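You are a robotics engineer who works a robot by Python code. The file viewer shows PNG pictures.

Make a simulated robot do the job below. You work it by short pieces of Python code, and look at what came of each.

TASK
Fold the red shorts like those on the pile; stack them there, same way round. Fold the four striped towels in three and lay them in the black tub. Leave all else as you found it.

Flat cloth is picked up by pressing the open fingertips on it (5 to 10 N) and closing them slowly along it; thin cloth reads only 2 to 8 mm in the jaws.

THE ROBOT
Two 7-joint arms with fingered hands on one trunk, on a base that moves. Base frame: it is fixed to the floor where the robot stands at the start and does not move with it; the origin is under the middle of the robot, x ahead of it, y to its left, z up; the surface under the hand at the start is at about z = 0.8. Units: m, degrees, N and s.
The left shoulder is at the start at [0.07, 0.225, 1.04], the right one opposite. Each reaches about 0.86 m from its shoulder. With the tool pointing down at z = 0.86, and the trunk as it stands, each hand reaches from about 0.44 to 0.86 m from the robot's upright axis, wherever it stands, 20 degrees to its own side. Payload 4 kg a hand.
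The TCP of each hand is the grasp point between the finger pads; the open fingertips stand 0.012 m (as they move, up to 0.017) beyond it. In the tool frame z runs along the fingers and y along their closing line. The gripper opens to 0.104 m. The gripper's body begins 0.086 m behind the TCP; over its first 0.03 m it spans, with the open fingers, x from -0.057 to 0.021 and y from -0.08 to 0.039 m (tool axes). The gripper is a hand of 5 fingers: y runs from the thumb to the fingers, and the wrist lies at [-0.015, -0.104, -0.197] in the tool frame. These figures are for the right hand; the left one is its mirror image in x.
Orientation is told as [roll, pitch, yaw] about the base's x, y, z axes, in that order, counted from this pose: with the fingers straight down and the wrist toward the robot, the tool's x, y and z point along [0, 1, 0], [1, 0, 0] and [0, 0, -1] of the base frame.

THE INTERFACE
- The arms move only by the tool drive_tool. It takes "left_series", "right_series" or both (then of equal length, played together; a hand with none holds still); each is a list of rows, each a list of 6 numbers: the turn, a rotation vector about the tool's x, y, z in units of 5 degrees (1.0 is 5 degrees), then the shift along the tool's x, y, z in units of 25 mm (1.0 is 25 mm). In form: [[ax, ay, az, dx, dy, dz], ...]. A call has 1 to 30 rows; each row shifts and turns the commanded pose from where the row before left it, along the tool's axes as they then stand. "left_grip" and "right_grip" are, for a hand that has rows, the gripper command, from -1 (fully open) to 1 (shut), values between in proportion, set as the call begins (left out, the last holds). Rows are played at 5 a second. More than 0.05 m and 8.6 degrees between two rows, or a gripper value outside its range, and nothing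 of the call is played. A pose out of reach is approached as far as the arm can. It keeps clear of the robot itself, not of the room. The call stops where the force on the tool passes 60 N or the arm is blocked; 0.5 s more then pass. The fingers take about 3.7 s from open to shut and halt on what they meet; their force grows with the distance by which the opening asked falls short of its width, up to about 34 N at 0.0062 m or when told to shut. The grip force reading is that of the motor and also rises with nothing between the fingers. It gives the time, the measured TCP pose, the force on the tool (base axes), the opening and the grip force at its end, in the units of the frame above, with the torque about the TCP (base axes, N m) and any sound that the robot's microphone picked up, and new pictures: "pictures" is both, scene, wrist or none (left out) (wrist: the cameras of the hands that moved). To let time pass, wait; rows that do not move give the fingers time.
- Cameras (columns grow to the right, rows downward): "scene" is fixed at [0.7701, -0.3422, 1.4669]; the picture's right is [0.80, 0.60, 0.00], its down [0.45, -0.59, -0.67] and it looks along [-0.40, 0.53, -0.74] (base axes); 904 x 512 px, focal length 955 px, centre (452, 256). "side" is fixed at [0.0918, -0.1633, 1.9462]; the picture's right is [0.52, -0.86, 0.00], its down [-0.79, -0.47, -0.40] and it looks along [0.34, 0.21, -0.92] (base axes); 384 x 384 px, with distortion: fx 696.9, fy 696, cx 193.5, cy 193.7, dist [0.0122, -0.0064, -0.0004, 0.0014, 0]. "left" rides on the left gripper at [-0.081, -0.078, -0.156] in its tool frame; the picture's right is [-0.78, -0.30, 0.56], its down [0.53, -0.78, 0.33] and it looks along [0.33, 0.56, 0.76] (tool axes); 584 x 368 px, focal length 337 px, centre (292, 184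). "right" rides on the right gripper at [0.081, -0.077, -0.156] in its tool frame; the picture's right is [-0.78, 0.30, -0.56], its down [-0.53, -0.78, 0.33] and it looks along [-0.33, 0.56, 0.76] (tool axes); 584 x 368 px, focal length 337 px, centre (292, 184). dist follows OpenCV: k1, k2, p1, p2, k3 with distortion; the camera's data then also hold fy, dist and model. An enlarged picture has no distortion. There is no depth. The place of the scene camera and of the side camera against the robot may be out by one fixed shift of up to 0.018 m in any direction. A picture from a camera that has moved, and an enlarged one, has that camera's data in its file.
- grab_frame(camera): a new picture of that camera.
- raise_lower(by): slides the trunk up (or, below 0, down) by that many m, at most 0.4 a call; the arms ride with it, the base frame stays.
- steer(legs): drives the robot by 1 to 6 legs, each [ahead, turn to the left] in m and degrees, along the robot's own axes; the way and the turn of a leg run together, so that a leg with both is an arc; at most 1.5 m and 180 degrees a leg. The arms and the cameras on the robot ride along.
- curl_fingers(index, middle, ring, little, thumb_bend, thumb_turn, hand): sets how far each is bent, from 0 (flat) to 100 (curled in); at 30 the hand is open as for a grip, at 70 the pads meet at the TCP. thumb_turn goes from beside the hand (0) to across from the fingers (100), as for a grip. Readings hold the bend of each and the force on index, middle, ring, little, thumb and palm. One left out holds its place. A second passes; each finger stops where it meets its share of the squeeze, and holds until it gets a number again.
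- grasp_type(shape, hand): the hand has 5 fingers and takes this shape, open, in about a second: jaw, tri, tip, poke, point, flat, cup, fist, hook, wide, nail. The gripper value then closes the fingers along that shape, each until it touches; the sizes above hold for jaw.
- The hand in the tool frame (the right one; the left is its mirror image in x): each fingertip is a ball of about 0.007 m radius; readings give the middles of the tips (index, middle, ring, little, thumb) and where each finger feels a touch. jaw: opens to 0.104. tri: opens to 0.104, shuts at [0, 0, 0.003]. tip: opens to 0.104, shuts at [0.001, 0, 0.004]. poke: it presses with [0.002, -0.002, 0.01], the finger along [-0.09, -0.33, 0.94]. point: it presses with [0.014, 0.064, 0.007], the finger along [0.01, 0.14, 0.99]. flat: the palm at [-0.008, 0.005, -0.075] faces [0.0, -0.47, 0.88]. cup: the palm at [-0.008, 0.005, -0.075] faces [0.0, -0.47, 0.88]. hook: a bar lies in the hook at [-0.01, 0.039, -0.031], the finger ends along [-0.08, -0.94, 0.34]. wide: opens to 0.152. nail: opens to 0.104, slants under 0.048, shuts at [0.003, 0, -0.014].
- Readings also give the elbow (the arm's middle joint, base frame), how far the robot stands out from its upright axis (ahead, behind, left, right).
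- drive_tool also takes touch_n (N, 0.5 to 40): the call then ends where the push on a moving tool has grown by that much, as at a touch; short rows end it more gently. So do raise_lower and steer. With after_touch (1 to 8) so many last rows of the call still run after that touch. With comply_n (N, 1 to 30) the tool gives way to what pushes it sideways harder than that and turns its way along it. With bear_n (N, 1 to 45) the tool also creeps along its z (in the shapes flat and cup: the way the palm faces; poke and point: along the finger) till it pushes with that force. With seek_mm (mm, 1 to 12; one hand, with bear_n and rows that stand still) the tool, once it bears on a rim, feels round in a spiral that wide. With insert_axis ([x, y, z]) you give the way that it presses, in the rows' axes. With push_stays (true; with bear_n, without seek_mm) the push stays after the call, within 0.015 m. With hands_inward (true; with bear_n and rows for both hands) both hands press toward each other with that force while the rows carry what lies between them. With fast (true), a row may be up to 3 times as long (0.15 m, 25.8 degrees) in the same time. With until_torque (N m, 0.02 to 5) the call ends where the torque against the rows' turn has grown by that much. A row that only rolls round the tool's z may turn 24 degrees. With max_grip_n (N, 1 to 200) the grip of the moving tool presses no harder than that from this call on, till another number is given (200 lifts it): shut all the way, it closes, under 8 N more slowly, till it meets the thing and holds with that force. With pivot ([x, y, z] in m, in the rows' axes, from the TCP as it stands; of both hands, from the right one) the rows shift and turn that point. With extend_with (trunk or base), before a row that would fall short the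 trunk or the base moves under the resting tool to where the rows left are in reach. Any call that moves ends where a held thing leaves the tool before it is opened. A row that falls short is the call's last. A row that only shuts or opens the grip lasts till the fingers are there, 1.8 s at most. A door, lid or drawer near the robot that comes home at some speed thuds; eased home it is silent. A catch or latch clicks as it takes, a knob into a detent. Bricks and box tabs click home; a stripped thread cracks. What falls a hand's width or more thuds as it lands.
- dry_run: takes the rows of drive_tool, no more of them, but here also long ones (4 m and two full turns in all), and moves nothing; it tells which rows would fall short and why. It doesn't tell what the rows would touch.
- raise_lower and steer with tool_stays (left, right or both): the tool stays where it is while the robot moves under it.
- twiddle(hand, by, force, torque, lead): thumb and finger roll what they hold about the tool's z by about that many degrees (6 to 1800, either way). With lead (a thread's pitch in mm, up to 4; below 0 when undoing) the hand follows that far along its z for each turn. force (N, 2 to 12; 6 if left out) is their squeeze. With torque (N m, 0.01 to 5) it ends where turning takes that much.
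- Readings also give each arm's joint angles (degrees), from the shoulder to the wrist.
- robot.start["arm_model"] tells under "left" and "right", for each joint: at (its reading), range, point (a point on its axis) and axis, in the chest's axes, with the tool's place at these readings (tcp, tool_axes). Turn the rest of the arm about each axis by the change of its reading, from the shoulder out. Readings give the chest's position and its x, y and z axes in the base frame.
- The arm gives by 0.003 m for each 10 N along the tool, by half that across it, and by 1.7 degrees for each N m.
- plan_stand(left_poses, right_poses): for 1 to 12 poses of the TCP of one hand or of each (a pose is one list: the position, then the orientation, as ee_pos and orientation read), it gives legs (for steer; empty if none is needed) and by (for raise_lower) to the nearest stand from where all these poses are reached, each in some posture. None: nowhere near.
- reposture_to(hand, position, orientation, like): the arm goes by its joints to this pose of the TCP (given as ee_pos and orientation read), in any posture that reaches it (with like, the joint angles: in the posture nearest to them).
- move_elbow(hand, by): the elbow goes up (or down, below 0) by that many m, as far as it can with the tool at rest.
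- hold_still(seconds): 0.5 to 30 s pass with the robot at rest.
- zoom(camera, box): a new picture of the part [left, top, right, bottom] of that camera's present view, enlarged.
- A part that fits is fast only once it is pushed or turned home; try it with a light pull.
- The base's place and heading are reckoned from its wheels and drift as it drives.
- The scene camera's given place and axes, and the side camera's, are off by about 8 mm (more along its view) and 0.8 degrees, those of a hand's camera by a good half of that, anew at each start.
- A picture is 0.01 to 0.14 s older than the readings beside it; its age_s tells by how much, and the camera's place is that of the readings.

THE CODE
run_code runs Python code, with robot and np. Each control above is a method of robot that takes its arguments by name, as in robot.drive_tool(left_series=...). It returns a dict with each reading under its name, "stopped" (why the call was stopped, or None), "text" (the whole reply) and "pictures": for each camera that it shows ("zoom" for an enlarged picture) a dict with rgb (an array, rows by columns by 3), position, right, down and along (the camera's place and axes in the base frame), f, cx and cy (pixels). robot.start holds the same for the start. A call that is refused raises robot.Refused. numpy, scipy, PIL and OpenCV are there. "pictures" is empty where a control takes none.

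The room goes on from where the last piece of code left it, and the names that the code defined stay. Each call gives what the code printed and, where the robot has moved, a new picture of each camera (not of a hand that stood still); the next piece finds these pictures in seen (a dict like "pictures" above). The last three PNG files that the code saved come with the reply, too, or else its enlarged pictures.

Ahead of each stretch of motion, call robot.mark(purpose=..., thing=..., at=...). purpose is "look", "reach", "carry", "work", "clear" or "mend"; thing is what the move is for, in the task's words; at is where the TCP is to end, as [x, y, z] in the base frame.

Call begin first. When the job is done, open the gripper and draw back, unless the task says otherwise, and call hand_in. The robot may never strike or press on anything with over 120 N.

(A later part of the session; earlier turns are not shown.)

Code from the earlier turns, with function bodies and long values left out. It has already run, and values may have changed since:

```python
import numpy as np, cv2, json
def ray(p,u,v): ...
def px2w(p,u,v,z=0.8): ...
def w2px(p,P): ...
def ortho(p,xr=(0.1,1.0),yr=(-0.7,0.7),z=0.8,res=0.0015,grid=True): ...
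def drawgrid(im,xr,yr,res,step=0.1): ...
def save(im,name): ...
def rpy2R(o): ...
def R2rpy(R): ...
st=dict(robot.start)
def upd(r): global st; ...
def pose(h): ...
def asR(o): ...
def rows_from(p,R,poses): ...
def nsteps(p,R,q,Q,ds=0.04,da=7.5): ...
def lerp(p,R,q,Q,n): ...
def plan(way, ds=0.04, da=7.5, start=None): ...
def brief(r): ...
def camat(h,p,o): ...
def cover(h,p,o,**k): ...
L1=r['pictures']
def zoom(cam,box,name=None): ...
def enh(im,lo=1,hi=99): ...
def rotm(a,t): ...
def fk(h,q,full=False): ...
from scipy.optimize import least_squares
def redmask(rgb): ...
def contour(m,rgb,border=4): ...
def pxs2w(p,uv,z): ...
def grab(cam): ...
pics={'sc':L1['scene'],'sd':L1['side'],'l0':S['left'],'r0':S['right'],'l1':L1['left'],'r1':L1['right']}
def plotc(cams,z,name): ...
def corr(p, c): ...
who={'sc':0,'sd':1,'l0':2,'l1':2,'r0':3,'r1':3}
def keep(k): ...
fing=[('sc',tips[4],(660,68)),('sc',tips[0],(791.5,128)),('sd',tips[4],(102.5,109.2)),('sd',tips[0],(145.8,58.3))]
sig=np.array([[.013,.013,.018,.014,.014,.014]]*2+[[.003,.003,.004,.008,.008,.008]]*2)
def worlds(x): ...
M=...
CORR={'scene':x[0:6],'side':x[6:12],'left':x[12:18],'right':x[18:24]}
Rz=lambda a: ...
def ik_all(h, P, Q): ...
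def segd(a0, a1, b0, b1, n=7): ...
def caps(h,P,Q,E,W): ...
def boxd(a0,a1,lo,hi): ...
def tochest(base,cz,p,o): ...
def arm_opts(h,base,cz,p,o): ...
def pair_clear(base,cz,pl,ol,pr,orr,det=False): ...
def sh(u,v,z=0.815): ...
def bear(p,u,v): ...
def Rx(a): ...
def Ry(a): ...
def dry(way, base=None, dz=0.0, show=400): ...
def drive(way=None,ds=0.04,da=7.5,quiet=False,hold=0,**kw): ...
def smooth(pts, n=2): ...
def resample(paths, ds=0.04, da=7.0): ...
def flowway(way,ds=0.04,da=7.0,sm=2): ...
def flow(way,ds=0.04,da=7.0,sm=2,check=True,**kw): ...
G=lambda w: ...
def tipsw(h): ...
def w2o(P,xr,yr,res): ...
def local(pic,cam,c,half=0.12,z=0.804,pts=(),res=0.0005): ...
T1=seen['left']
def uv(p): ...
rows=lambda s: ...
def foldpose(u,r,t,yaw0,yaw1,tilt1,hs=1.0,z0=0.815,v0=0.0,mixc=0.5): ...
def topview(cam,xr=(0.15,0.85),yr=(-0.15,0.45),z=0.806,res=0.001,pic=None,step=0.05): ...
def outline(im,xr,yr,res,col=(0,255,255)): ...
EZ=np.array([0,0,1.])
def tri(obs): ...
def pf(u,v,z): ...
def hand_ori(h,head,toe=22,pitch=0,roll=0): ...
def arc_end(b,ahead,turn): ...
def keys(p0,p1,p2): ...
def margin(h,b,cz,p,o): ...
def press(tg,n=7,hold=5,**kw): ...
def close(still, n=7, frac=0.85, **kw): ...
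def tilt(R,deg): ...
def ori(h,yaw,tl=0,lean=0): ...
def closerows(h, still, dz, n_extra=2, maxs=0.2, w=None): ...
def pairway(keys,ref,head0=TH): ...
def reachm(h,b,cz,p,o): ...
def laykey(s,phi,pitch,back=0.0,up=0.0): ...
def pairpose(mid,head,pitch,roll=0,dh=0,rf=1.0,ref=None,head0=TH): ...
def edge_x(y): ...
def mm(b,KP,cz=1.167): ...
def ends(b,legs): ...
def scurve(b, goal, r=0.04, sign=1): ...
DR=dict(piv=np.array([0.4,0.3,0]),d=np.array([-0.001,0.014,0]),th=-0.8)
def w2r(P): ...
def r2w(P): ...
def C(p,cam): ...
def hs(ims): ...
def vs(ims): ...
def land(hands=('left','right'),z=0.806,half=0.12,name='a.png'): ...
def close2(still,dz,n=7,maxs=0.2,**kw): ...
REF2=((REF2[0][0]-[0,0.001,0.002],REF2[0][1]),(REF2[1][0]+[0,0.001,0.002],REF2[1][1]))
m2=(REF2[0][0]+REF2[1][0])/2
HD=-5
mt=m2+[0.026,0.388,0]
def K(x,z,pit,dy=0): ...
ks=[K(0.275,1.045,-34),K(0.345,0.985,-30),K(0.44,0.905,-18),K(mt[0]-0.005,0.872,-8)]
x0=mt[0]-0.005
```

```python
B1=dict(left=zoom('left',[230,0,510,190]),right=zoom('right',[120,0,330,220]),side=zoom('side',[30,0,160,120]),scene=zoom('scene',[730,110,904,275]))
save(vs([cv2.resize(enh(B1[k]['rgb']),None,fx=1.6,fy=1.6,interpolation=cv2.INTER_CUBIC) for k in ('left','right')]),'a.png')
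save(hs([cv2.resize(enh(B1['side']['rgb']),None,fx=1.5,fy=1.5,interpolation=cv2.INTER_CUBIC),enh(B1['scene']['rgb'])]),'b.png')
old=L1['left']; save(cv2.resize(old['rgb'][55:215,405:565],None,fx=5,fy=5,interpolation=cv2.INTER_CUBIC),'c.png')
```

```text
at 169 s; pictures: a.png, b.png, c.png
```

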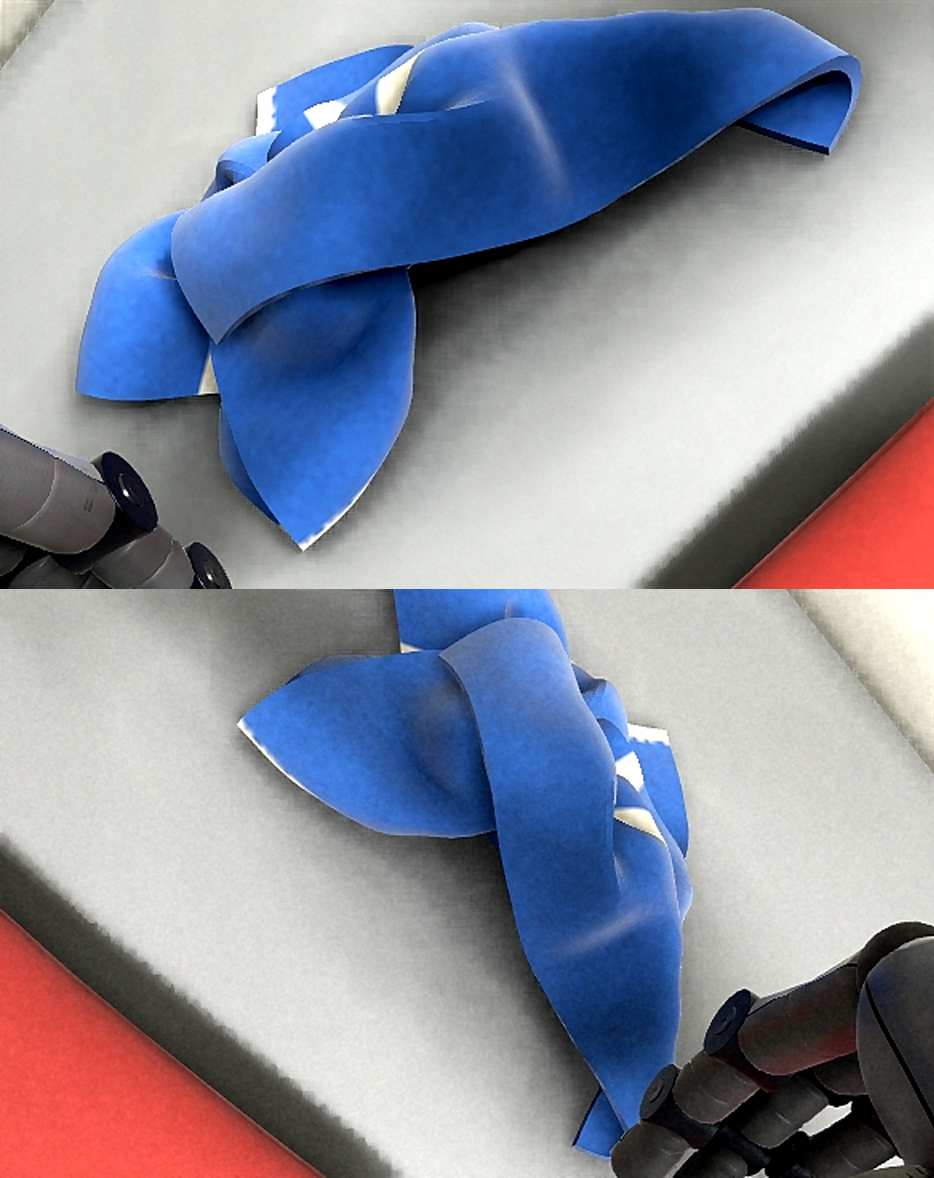

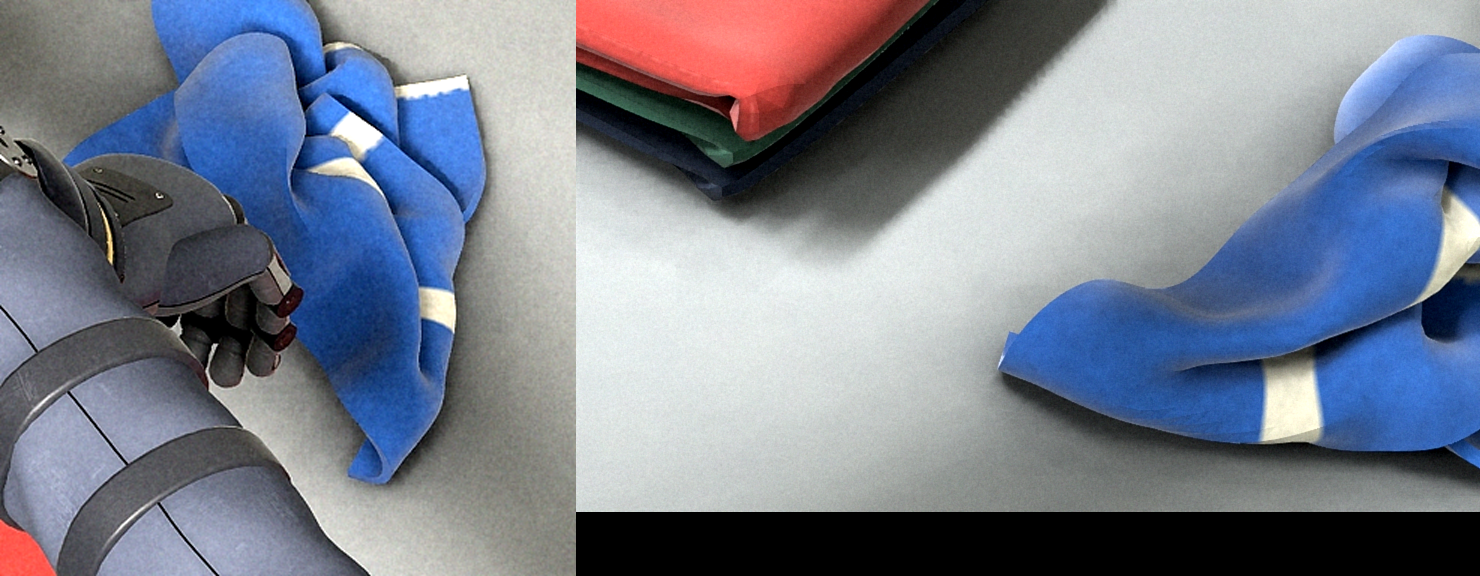

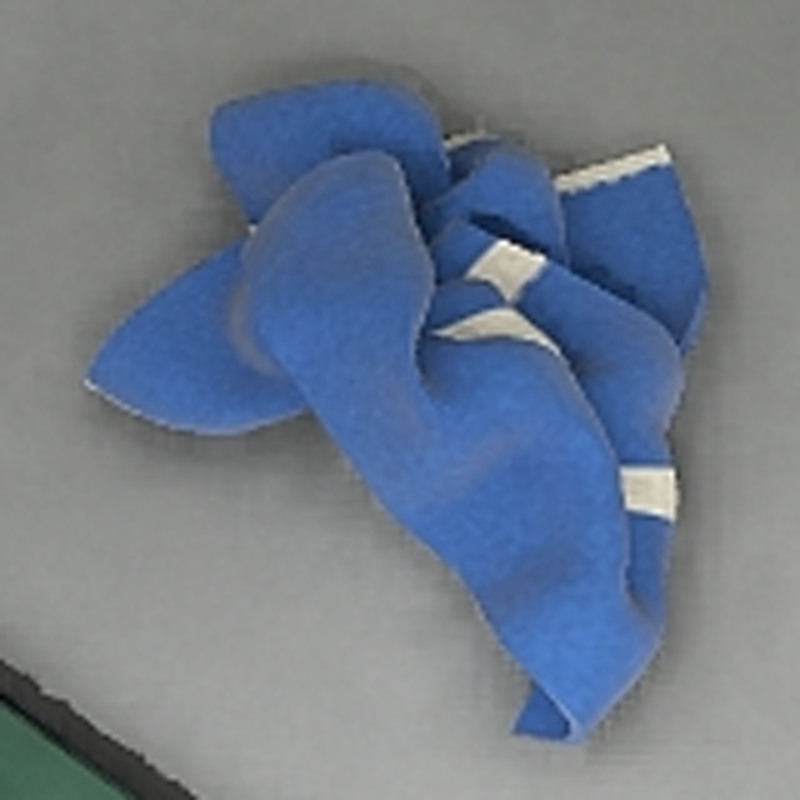

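```python
zl=C(B1['left'],'left'); zr_=C(B1['right'],'right')
for n,a,b in [('A',(222,341),(440,654)),('B',(828,153),(574,1145)),('C',(303,550),(237,724)),('D',(257,93),(668,731))]:
    print(n,tri([(zl,a[0]/1.6,a[1]/1.6),(zr_,b[0]/1.6,(b[1]-589)/1.6)]))
def curve_tri(pa,ca,pb,cb):
    # ca: points on a curve in view a; cb: polyline in view b
    cb=np.array(cb,float); dense=np.vstack([np.linspace(cb[i],cb[i+1],30) for i in range(len(cb)-1)]); out=[]
    for p in ca:
        best=min(((tri([(pa,*p),(pb,*q)])) for q in dense),key=lambda t:sum(t[1])+(100 if not 0.795<t[0][2]<1.5 else 0)); out.append(best)
    return out
ca=np.array([(260,303),(320,279),(410,265),(560,227),(660,172),(745,115),(800,80),(850,66),(852,105)])/1.6
cb=(np.array([(440,654),(468,690),(484,750),(495,830),(512,920),(535,990),(580,1060),(605,1110),(622,1140)])-[0,589])/1.6
for o in curve_tri(zl,ca[:6],zr_,cb): print(o)
tl=C(T1,'left'); print([px2w(tl,*p,0.803) for p in [(110,124),(81,33),(206,0)]])
save(hs([topview('left',(0.05,0.55),(-1.2,-0.35),0.803,0.001,pic=T1)]),'a.png')
```

```text
A (array([0.725, 0.506, 0.821]), [0.9, 0.8])
B (array([0.614, 0.335, 0.779]), [0.1, 0.1])
C (array([0.664, 0.546, 0.779]), [0.4, 0.3])
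D (array([0.849, 0.411, 0.764]), [0.6, 0.5])
(array([0.711, 0.487, 0.835]), [0.1, 0.1])
(array([0.686, 0.47 , 0.849]), [0.1, 0.1])
(array([0.674, 0.447, 0.832]), [0.2, 0.2])
(array([0.645, 0.41 , 0.823]), [0.1, 0.1])
(array([0.612, 0.396, 0.86 ]), [0.1, 0.1])
(array([0.602, 0.376, 0.864]), [0.1, 0.1])
[array([ 0.415, -0.714,  0.803]), array([ 0.384, -1.143,  0.803]), array([ 0.187, -0.692,  0.803])]
at 169 s; pictures: a.png
```

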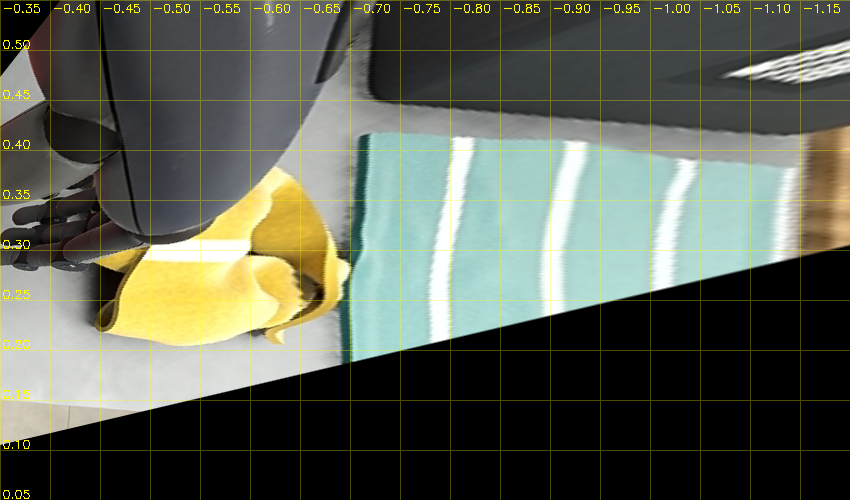

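```python
obsW=[('left',L1['left'],{'B':(405+514/5-0.4,55+733/5-0.4),'C':(405+86/5-0.4,55+385/5-0.4),'D':(405+667/5-0.4,55+144/5-0.4)},1.0),
      ('side',B1['side'],{'B':(349/1.5,476/1.5),'D':(468/1.5,76/1.5)},2.5)]
obsR=[('left',B1['left'],{'B':(828/1.6,153/1.6),'C':(303/1.6,550/1.6),'D':(257/1.6,93/1.6)},1.2),
      ('right',B1['right'],{'B':(574/1.6,556/1.6),'C':(237/1.6,135/1.6),'D':(668/1.6,142/1.6)},1.2)]
IDX={'scene':0,'side':1,'left':2,'right':3}
def res2(y):
    x=y[:25]; W=worlds(x); r=[(W[a][i]-W[b][j])@n/0.008 for a,b,i,j,n in M]
    for k,P,uv_ in fing: r+=list((w2px(corr(pics[k],x[6*who[k]:6*who[k]+6]),P)[0]-uv_)/(2.5 if k=='sc' else 1.3))
    PT=dict(zip('BCD',y[28:37].reshape(3,3))); e=[]
    for cam,p,o,s in obsW:
        c=corr(p,x[6*IDX[cam]:6*IDX[cam]+6])
        for k,u in o.items(): e+=list((w2px(c,PT[k])[0]-u)/s)
    for cam,p,o,s in obsR:
        c=corr(p,x[6*IDX[cam]:6*IDX[cam]+6])
        for k,u in o.items(): e+=list((w2px(c,DR['piv']+Rz(y[27]*57.3)@(PT[k]-DR['piv'])+[y[25],y[26],0])[0]-u)/s)
    return np.r_[r,x[:24]/sig.ravel(),(x[24]-0.803)/0.002,(y[25:27]-[0,0.014])/0.005,y[27]/0.02,(y[[30,33,36]]-0.803)/0.002,e]
y0=np.r_[np.concatenate([CORR[k] for k in ('scene','side','left','right')]),0.803,0,0.014,-0.014,0.605,0.32,0.803,0.65,0.53,0.803,0.81,0.40,0.803]
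s=least_squares(res2,y0,loss='soft_l1',x_scale=0.01); y=s.x
print(np.round(y[:24].reshape(4,6),4),y[24:28],y[28:].reshape(3,3)); print(np.round(res2(y)[-22:],1), np.std(res2(y)[:len(M)])*8)
```

```text
[[-0.005  0.003 -0.009 -0.001 -0.01   0.01 ]
 [ 0.005 -0.005 -0.013  0.005  0.001 -0.005]
 [-0.002 -0.001  0.     0.006 -0.001  0.001]
 [ 0.002 -0.    -0.005 -0.    -0.003 -0.004]] [ 0.804 -0.002  0.013  0.005] [[0.606 0.331 0.802]
 [0.653 0.528 0.804]
 [0.812 0.404 0.802]]
[ 0.1 -0.2  0.6  0.6  0.1  0.2 -0.4 -0.2 -0.2 -0.1 -0.  -0.3 -0.1  0.4  0.2 -0.3 -0.3  0.2  0.3 -0.1 -0.1 -0.4] 0.6130850702986591
at 169 s; pictures: none, as the robot has not moved
```

```python
for k,i in IDX.items(): CORR[k]=y[6*i:6*i+6].copy()
DR.update(d=np.array([y[25],y[26],0]),th=y[27]*57.3)
zl=C(B1['left'],'left'); zr_=C(B1['right'],'right')
print('A',tri([(zl,222/1.6,341/1.6),(zr_,440/1.6,65/1.6)]))
for o in curve_tri(zl,ca[:6],zr_,cb): print(o)
P=(0.42,0.64,1.08); O_=ori('left',-10,14)
print(dry({'left':[(P,O_)]}))
robot.mark(purpose='look',thing='red shorts on the pile, left side',at=list(P))
r=flow({'left':[(P,O_)]},pictures='wrist')
save(topview('left',(0.15,0.7),(0.25,0.8),0.845,0.0007,pic=r['pictures']['left']),'a.png')
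```

```text
A (array([0.704, 0.504, 0.846]), [0.8, 0.6])
(array([0.68 , 0.487, 0.872]), [0.1, 0.1])
(array([0.67 , 0.47 , 0.869]), [0.1, 0.1])
(array([0.66 , 0.449, 0.853]), [0.2, 0.2])
(array([0.634, 0.414, 0.843]), [0.1, 0.1])
(array([0.603, 0.4  , 0.876]), [0.1, 0.1])
(array([0.596, 0.38 , 0.877]), [0.1, 0.1])
every row is in reach
stopped: None t 170.3
  left [0.4197, 0.6405, 1.0798] [-0.2, 13.9, -9.9] F [-0.3, 0.4, -0.1] w 0.0296 gf 0.1 ff [0.0, 0.1, 0.0, 0.0, 0.0, 0.0] q [87.0, 60.3, -62.2, 85.2, 83.6, -92.0, 6.3] elb [0.094, 0.727, 1.167]
  right [0.5248, 0.3685, 0.9593] [-0.3, 7.6, 6.5] F [-0.2, -0.6, 0.8] w 0.03 gf 0.0 ff [0.1, 0.0, 0.1, 0.0, 0.0, 0.0] q [89.2, -3.2, -88.3, 60.0, 61.7, -78.7, 66.0] elb [0.326, 0.061, 1.163]
  chest [-0.0923, 0.1975, 1.1669] base [-0.0929, 0.1951, 6.9]
at 170 s; pictures: scene, left, side, a.png
```

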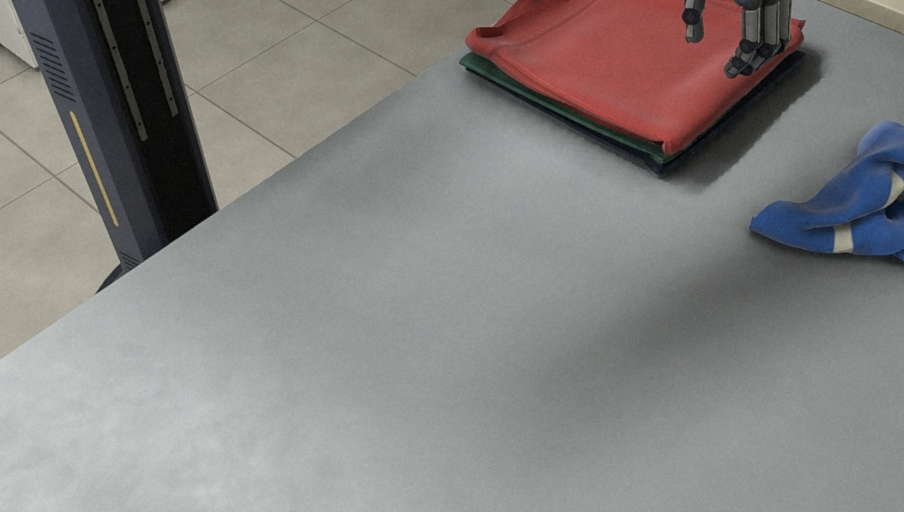

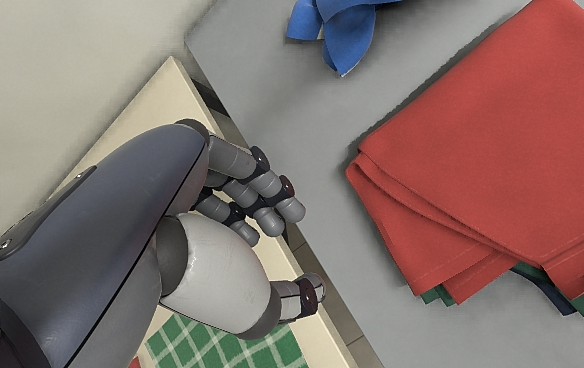

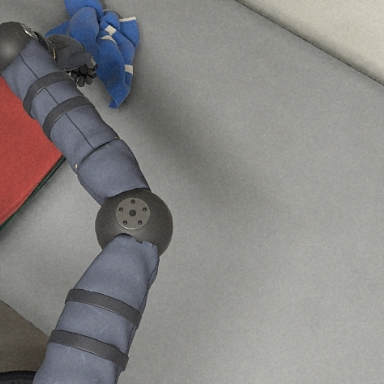

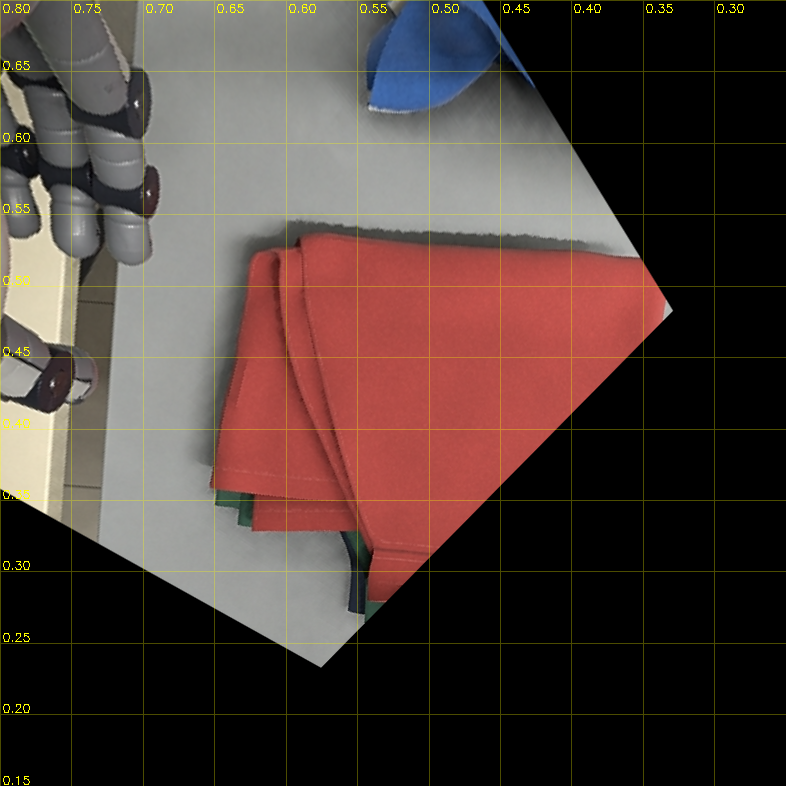

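```python
OA=ori('left',-36,-35,0); nA=Rz(-36)@np.array([1.,0,0]); PA=np.array([0.708,0.478,0.866])
robot.mark(purpose='reach',thing='blue striped towel, corner',at=PA.tolist())
pre=PA-0.075*nA+[0,0,0.025]
r=flow({'left':[(pre+[-0.04,0.03,0.06],OA),(pre,OA)]},left_grip=G(0.045),pictures='wrist')
B2=dict(left=zoom('left',[230,120,480,330]),right=zoom('right',[120,0,330,132]))
save(vs([cv2.resize(enh(B2[k]['rgb']),None,fx=1.6,fy=1.6,interpolation=cv2.INTER_CUBIC) for k in ('left','right')]),'a.png'); print(tipsw('left'))
```

```text
stopped: None t 172.9
  left [0.6469, 0.5227, 0.89] [0.2, -34.9, -36.1] F [0.5, 2.5, 0.0] w 0.0429 gf 0.1 ff [0.1, 0.0, 0.0, 0.0, 0.0, 0.1] q [57.1, 27.5, -38.3, 40.6, 112.1, -44.6, -74.3] elb [0.19, 0.601, 1.018]
  right [0.5245, 0.3688, 0.9595] [-0.3, 7.6, 6.5] F [0.8, -0.1, -0.8] w 0.03 gf 0.1 ff [0.0, 0.1, 0.0, 0.0, 0.1, 0.1] q [89.2, -3.2, -88.3, 60.1, 61.7, -78.7, 66.1] elb [0.326, 0.061, 1.163]
  chest [-0.0924, 0.1977, 1.1669] base [-0.0929, 0.1951, 6.9]
[[0.665 0.502 0.903]
 [0.675 0.515 0.903]
 [0.682 0.531 0.907]
 [0.688 0.546 0.918]
 [0.628 0.536 0.87 ]]
at 173 s; pictures: scene, left, side, a.png
```

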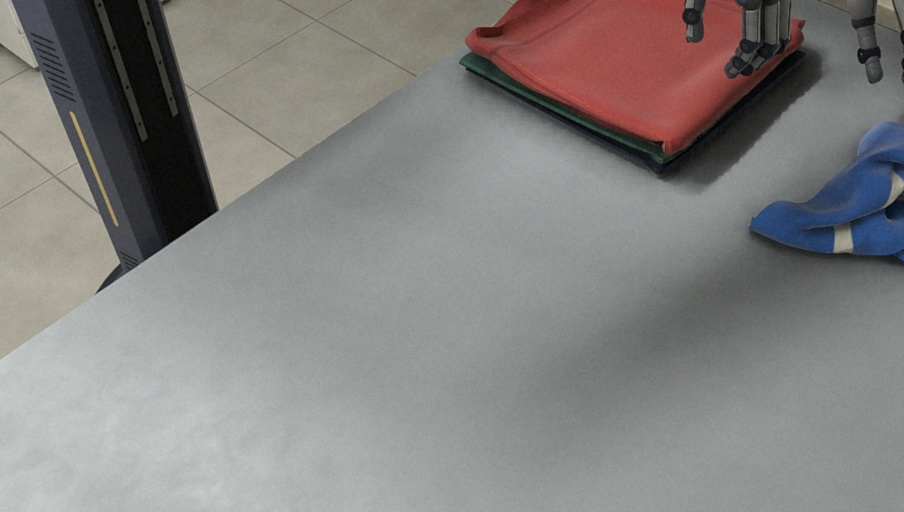

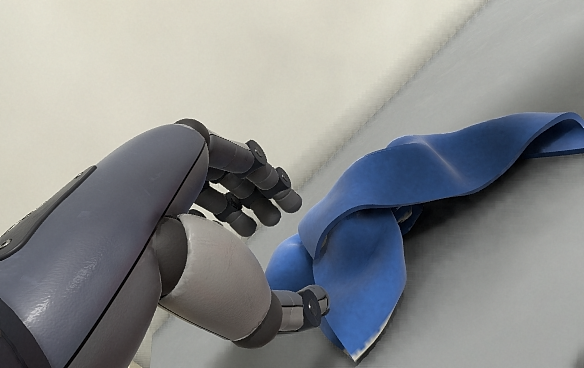

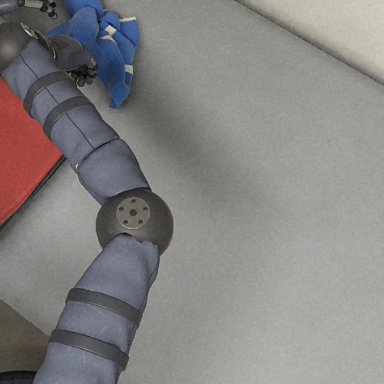

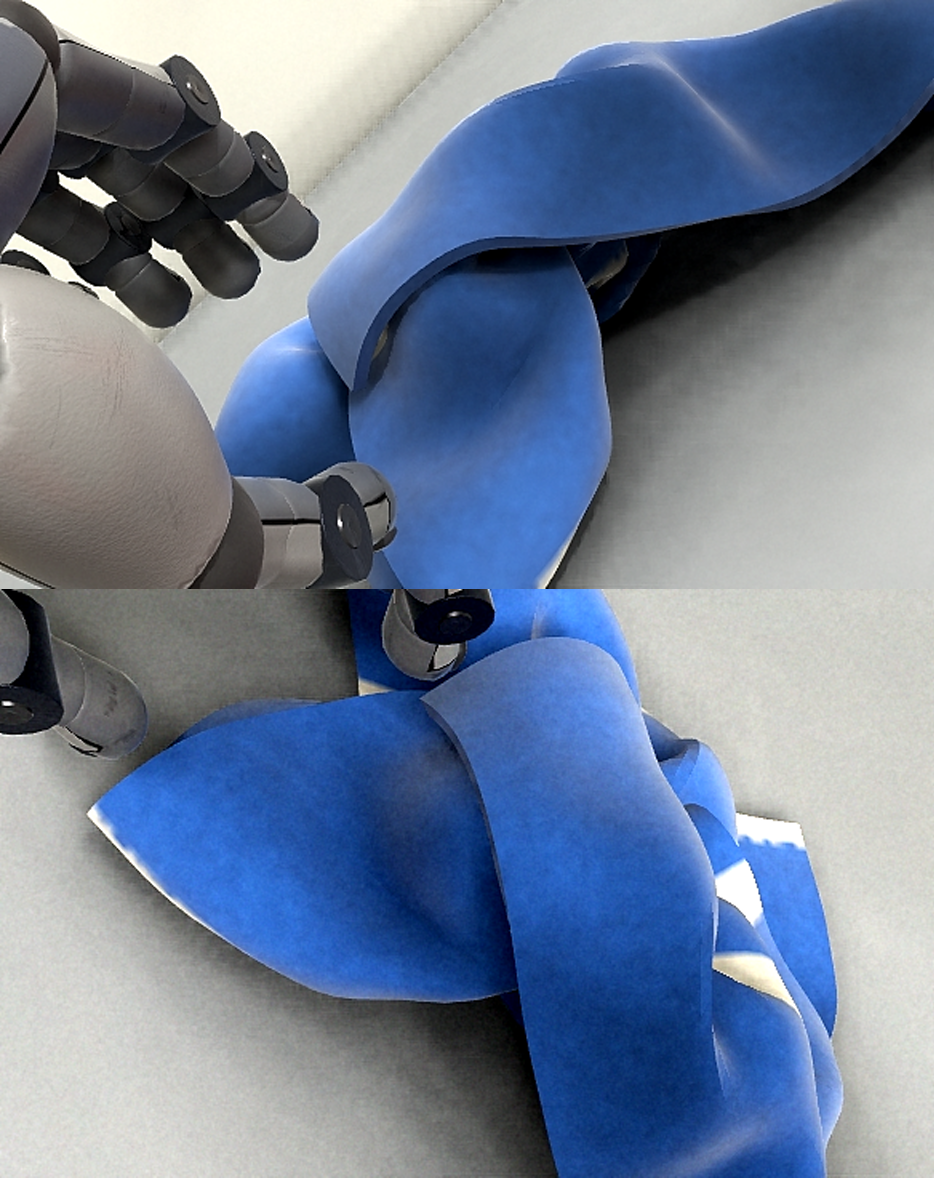

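```python
z2l=C(B2['left'],'left'); z2r=C(B2['right'],'right')
print('A',tri([(z2l,355/1.6,392/1.6),(z2r,422/1.6,(699-589)/1.6),(zl,222/1.6,341/1.6)]))
cb=np.array([(355,392),(368,340),(395,295),(440,258),(490,240),(580,237),(660,226),(790,204),(850,170),(933,85)])/1.6
for o in curve_tri(z2r,(np.array([(445,730),(468,770),(484,820),(500,890),(512,960),(525,1040),(540,1110)])-[0,589])/1.6,z2l,cb): print(o)
print()
for o in curve_tri(zl,ca[:6],z2l,cb): print(o)
print('under layer edge',curve_tri(z2r,(np.array([(510,992),(440,1002),(330,995),(380,695),(300,702)])-[0,589])/1.6,z2l,np.array([(572,258),(598,320),(610,430),(605,480),(540,585)])/1.6)[:3])
print(dry({'left':[(PA,OA)]}))
```

```text
A (array([0.71 , 0.505, 0.84 ]), [3.1, 0.6, 2.9])
(array([0.691, 0.494, 0.859]), [0.1, 0.1])
(array([0.683, 0.484, 0.865]), [0.3, 0.2])
(array([0.673, 0.475, 0.868]), [0.1, 0.0])
(array([0.666, 0.463, 0.863]), [0.2, 0.2])
(array([0.662, 0.453, 0.854]), [0.1, 0.0])
(array([0.656, 0.44 , 0.844]), [0.3, 0.3])
(array([0.65 , 0.427, 0.835]), [0.4, 0.4])

(array([0.688, 0.487, 0.862]), [0.1, 0.2])
(array([0.674, 0.47 , 0.865]), [0.1, 0.0])
(array([0.662, 0.449, 0.85 ]), [0.4, 0.3])
(array([0.647, 0.408, 0.821]), [0.2, 0.1])
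(array([0.633, 0.378, 0.819]), [0.3, 0.6])
(array([0.632, 0.352, 0.813]), [10.6, 13.8])
under layer edge [(array([0.675, 0.449, 0.827]), [0.1, 0.0]), (array([0.68 , 0.461, 0.797]), [1.0, 0.9]), (array([0.648, 0.478, 0.817]), [2.0, 1.9])]
left hand would fall short: row 1 (row 1: the arm is stretched; short by 0.034 m and 0.0 degrees; the last pose is in reach with the trunk moved by -0.1 m; with extend_with the robot looks for a place from which the rows are in reach)
at 173 s; pictures: scene, side
```

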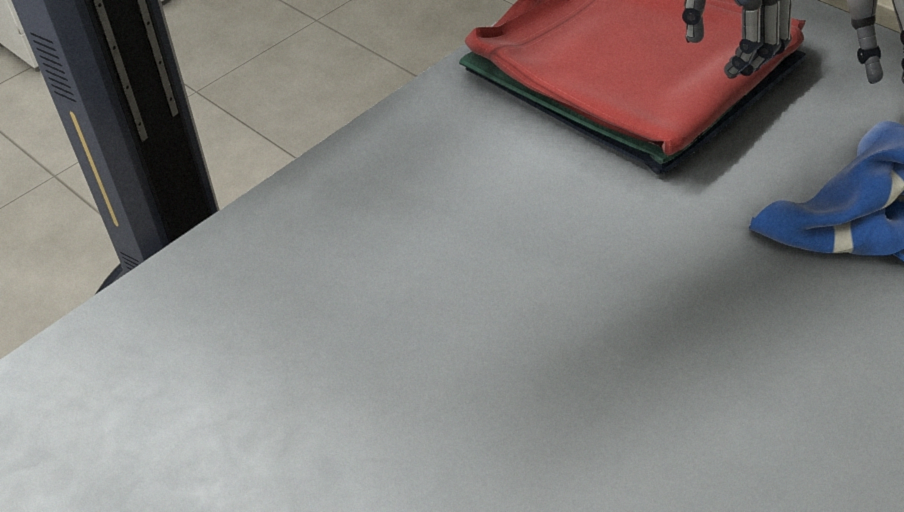

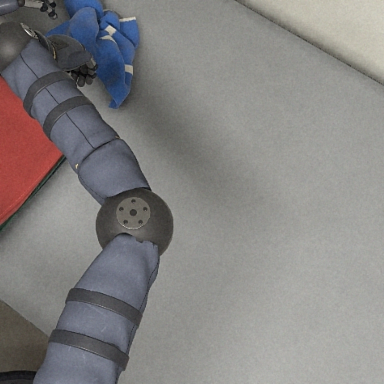

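```python
PA=np.array([0.717,0.477,0.865])
robot.mark(purpose='reach',thing='blue striped towel, corner',at=PA.tolist())
r=upd(robot.steer(legs=[[0.09,-4]],tool_stays='both')); brief(r)
r=flow({'left':[(PA-0.05*nA+[0,0,0.003],OA),(PA,OA)]},ds=0.014,pictures='wrist')
a=zoom('left',[200,130,450,330]); b=zoom('right',[120,0,330,132])
save(vs([cv2.resize(enh(k['rgb']),None,fx=1.6,fy=1.6,interpolation=cv2.INTER_CUBIC) for k in (a,b)]),'a.png')
```

```text
stopped: None t 175.6
  left [0.6468, 0.5219, 0.8904] [0.1, -34.6, -36.1] F [-0.9, 0.3, -1.3] w 0.0429 gf 0.0 ff [0.1, 0.0, 0.0, 0.1, 0.0, 0.0] q [37.9, 51.3, -39.0, 78.9, 112.6, -30.7, -57.1] elb [0.188, 0.69, 1.006]
  right [0.5248, 0.3681, 0.9595] [-0.2, 7.6, 6.3] F [1.3, 0.1, -3.3] w 0.03 gf 0.1 ff [0.0, 0.0, 0.1, 0.0, 0.0, 0.1] q [90.4, -2.9, -90.1, 79.7, 61.4, -84.9, 80.5] elb [0.406, 0.038, 1.169]
  chest [-0.0023, 0.2055, 1.167] base [-0.0046, 0.2076, 3.0]
stopped: None t 177.4
  left [0.717, 0.4772, 0.8645] [-0.1, -35.0, -36.0] F [-1.0, 1.5, -1.0] w 0.0431 gf 0.1 ff [0.0, 0.0, 0.0, 0.0, 0.0, 0.0] q [46.3, 35.7, -40.3, 60.2, 109.4, -33.3, -63.7] elb [0.256, 0.626, 0.987]
  right [0.5252, 0.3681, 0.9592] [-0.2, 7.6, 6.4] F [1.1, 0.2, -2.8] w 0.03 gf 0.1 ff [0.1, 0.1, 0.0, 0.0, 0.0, 0.0] q [90.4, -2.8, -90.1, 79.7, 61.4, -84.9, 80.5] elb [0.406, 0.038, 1.169]
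  chest [-0.0018, 0.2053, 1.167] base [-0.0046, 0.2076, 3.0]
at 178 s; pictures: scene, left, side, a.png
```

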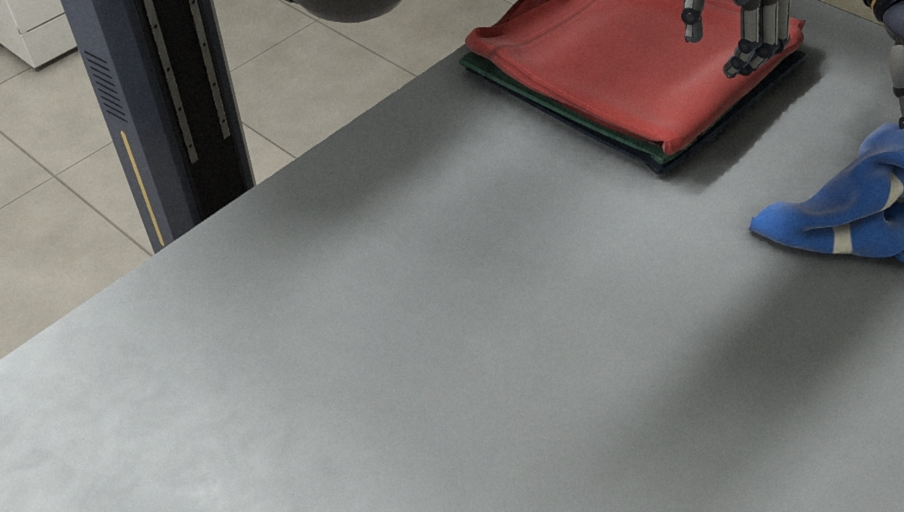

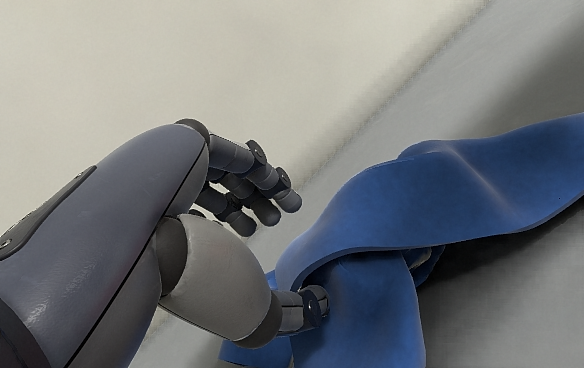

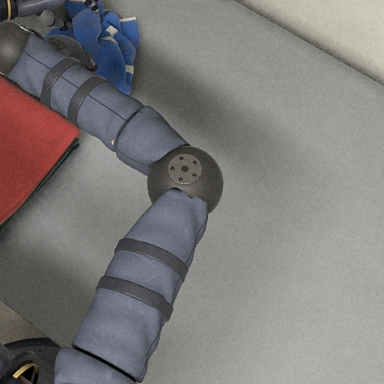

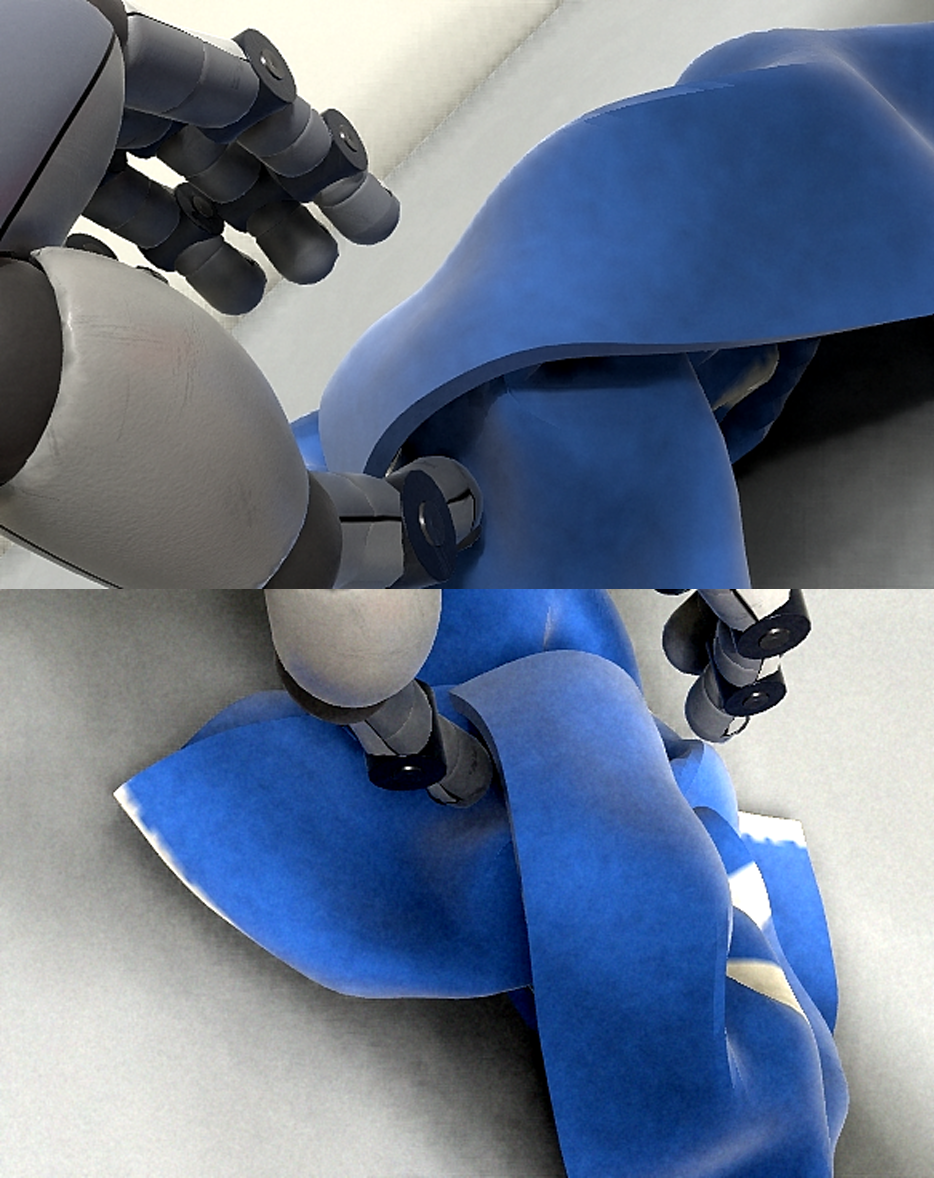

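```python
r=drive({'left':[(PA+nA*0.002*i-EZ*0.001*i,OA) for i in range(1,7)]},hold=5,left_grip=1,max_grip_n=15,pictures='wrist')
a=zoom('left',[200,130,450,330]); b=zoom('right',[120,0,330,132])
save(vs([cv2.resize(enh(k['rgb']),None,fx=1.6,fy=1.6,interpolation=cv2.INTER_CUBIC) for k in (a,b)]),'a.png'); print(st['left_fingertips'])
```

```text
stopped: None t 180.0
  left [0.7274, 0.4698, 0.8595] [-0.1, -35.1, -36.0] F [0.5, 1.6, 0.1] w 0.0 gf 14.9 ff [0.0, 0.1, 0.1, 0.0, 0.0, 0.0] q [47.4, 33.0, -40.0, 56.6, 109.3, -33.7, -65.6] elb [0.266, 0.614, 0.986]
  right [0.5251, 0.3681, 0.9592] [-0.2, 7.6, 6.4] F [1.4, -0.8, -2.6] w 0.03 gf 0.0 ff [0.0, 0.0, 0.0, 0.0, 0.0, 0.0] q [90.4, -2.8, -90.1, 79.7, 61.4, -84.9, 80.5] elb [0.406, 0.038, 1.169]
  chest [-0.0019, 0.2054, 1.167] base [-0.0046, 0.2076, 3.0]
[[-0.0069, 0.0073, 0.0049], [0.0115, 0.0088, 0.005], [0.0284, 0.0001, -0.0003], [0.0425, 0.0019, -0.011], [-0.0005, -0.0107, 0.005]]
at 180 s; pictures: scene, left, side, a.png
```

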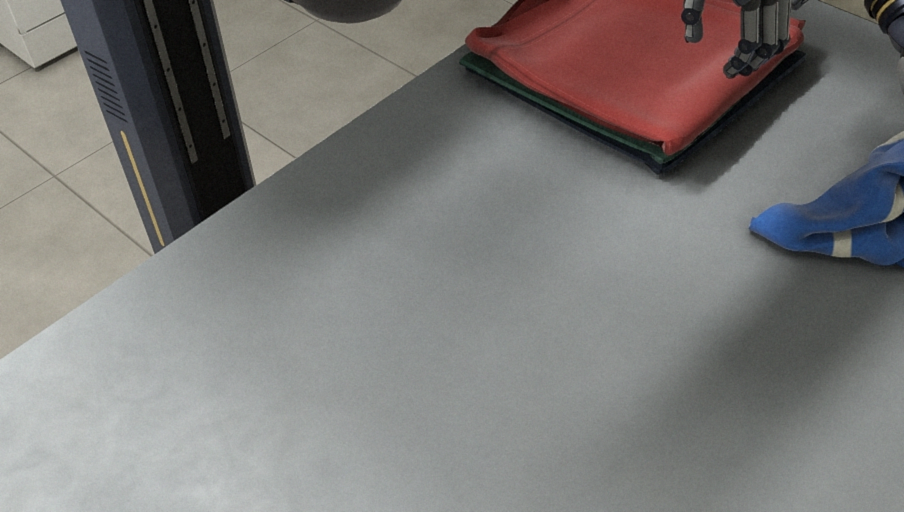

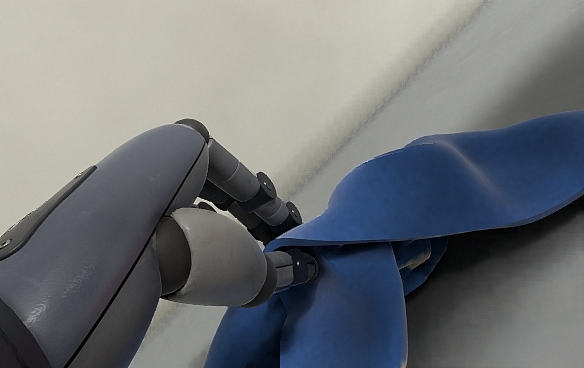

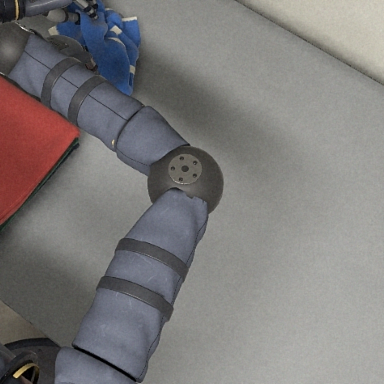

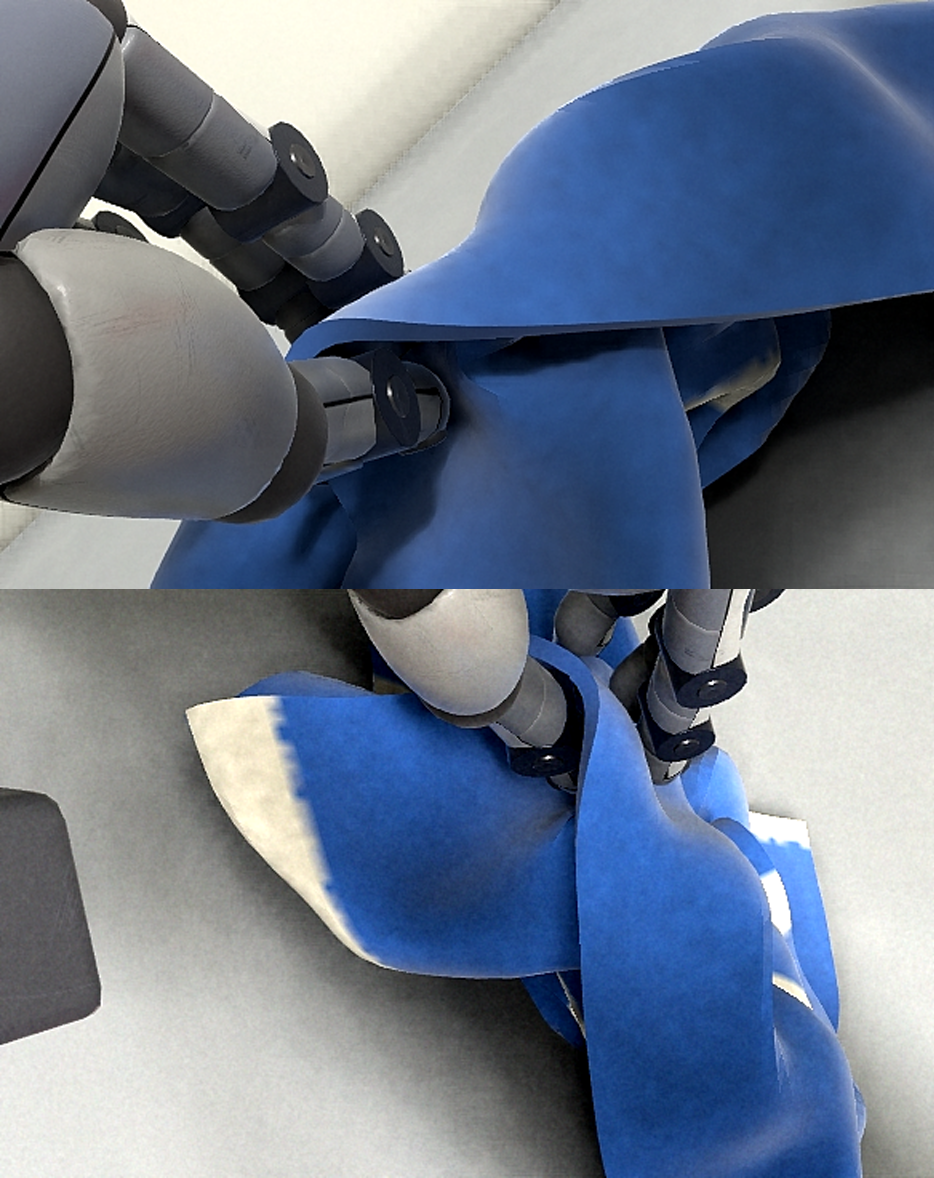

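```python
robot.mark(purpose='carry',thing='blue striped towel',at=[0.68,0.42,0.97])
r=flow({'left':[((0.715,0.47,0.91),OA),((0.68,0.42,0.975),OA)],'right':[((0.52,0.27,0.98),ori('right',15,0)),((0.52,0.20,1.0),ori('right',20,-15))]},ds=0.022,pictures='both')
```

```text
stopped: None t 182.4
  left [0.6799, 0.4194, 0.9747] [0.0, -35.0, -36.0] F [0.6, 0.7, 0.1] w 0.0 gf 15.2 ff [0.0, 0.0, 0.0, 0.0, 0.0, 0.0] q [56.8, 47.6, -55.4, 86.5, 85.5, -26.1, -18.6] elb [0.246, 0.676, 1.047]
  right [0.5191, 0.2001, 1.0003] [0.1, -14.9, 19.8] F [1.0, 0.7, -0.7] w 0.03 gf 0.1 ff [0.0, 0.0, 0.1, 0.1, 0.1, 0.0] q [91.7, 35.4, -92.1, 123.7, 39.8, -74.4, 79.7] elb [0.369, -0.176, 1.173]
  chest [-0.0021, 0.2049, 1.1656] base [-0.0046, 0.2076, 3.0]
at 182 s; pictures: scene, right, left, side
```

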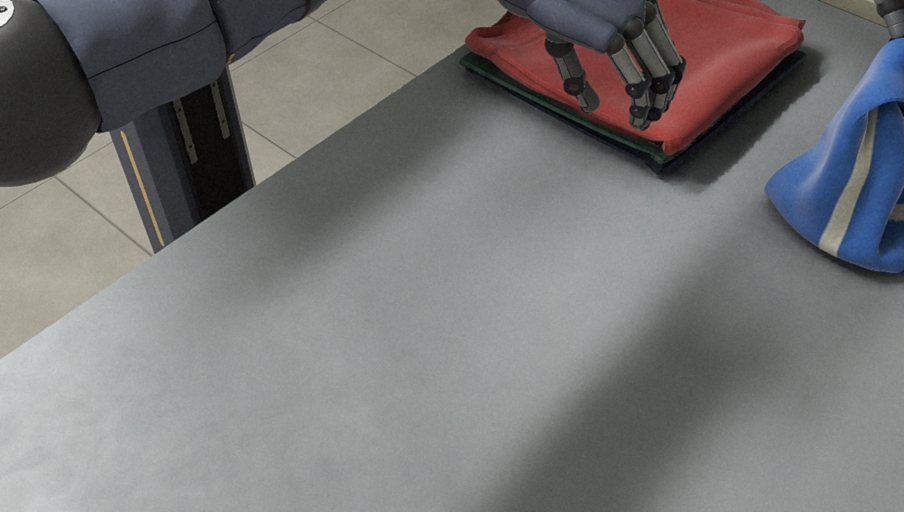

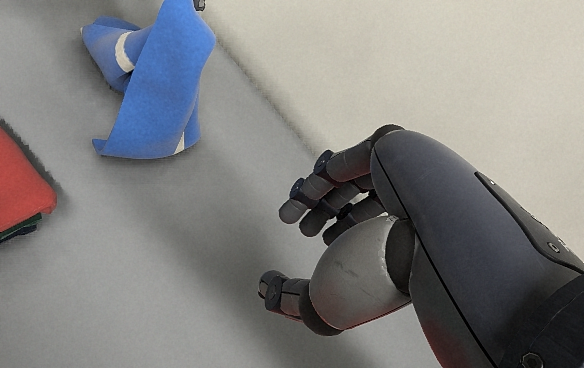

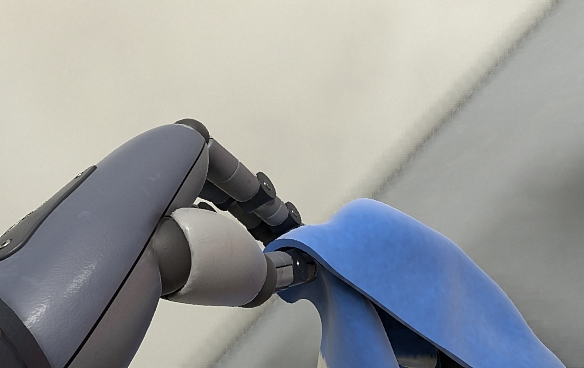

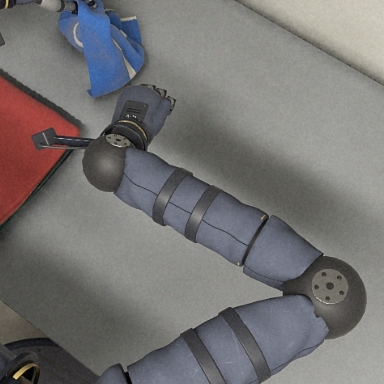

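```python
def rel(x,y,z,b=None):
    b=b or st['robot x, y, heading']; return Rz(b[2])@np.array([x,y,0])+[b[0],b[1],z]
def hd(): return st['robot x, y, heading'][2]
robot.mark(purpose='carry',thing='blue striped towel',at=[0.60,0.15,1.32])
r=flow({'left':[((0.67,0.39,1.15),ori('left',-25,-45)),(rel(0.60,0.10,1.32),ori('left',hd()-12,-50))],
        'right':[(rel(0.47,-0.12,1.04),ori('right',hd()+18,-25)),(rel(0.46,-0.16,1.08),ori('right',hd()+20,-40))]},ds=0.035,quiet=True)
r=upd(robot.steer(legs=[[0.0,-17]])); brief(r)
r=upd(robot.hold_still(seconds=0.5))
```

```text
Traceback (most recent call last):
  File "code86", line 6, in <module>
    r=flow({'left':[((0.67,0.39,1.15),ori('left',-25,-45)),(rel(0.60,0.10,1.32),ori('left',hd()-12,-50))],
  File "code17", line 43, in flow
    if 'every row is in reach' not in t: raise RuntimeError('not moved: '+t)
                                         ^^^^^^^^^^^^^^^^^^^^^^^^^^^^^^^^^^^
RuntimeError: not moved: right hand would fall short: row 6, 7, 8, 9, 10, 11 (row 6: joint 4 at its end (1 is at the shoulder); short by 0.005 m and 1.0 degrees; the last pose is in reach with the trunk moved by -0.15 m; with extend_with the robot looks for a place from which the rows are in reach)
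at 183 s; pictures: scene, side
```

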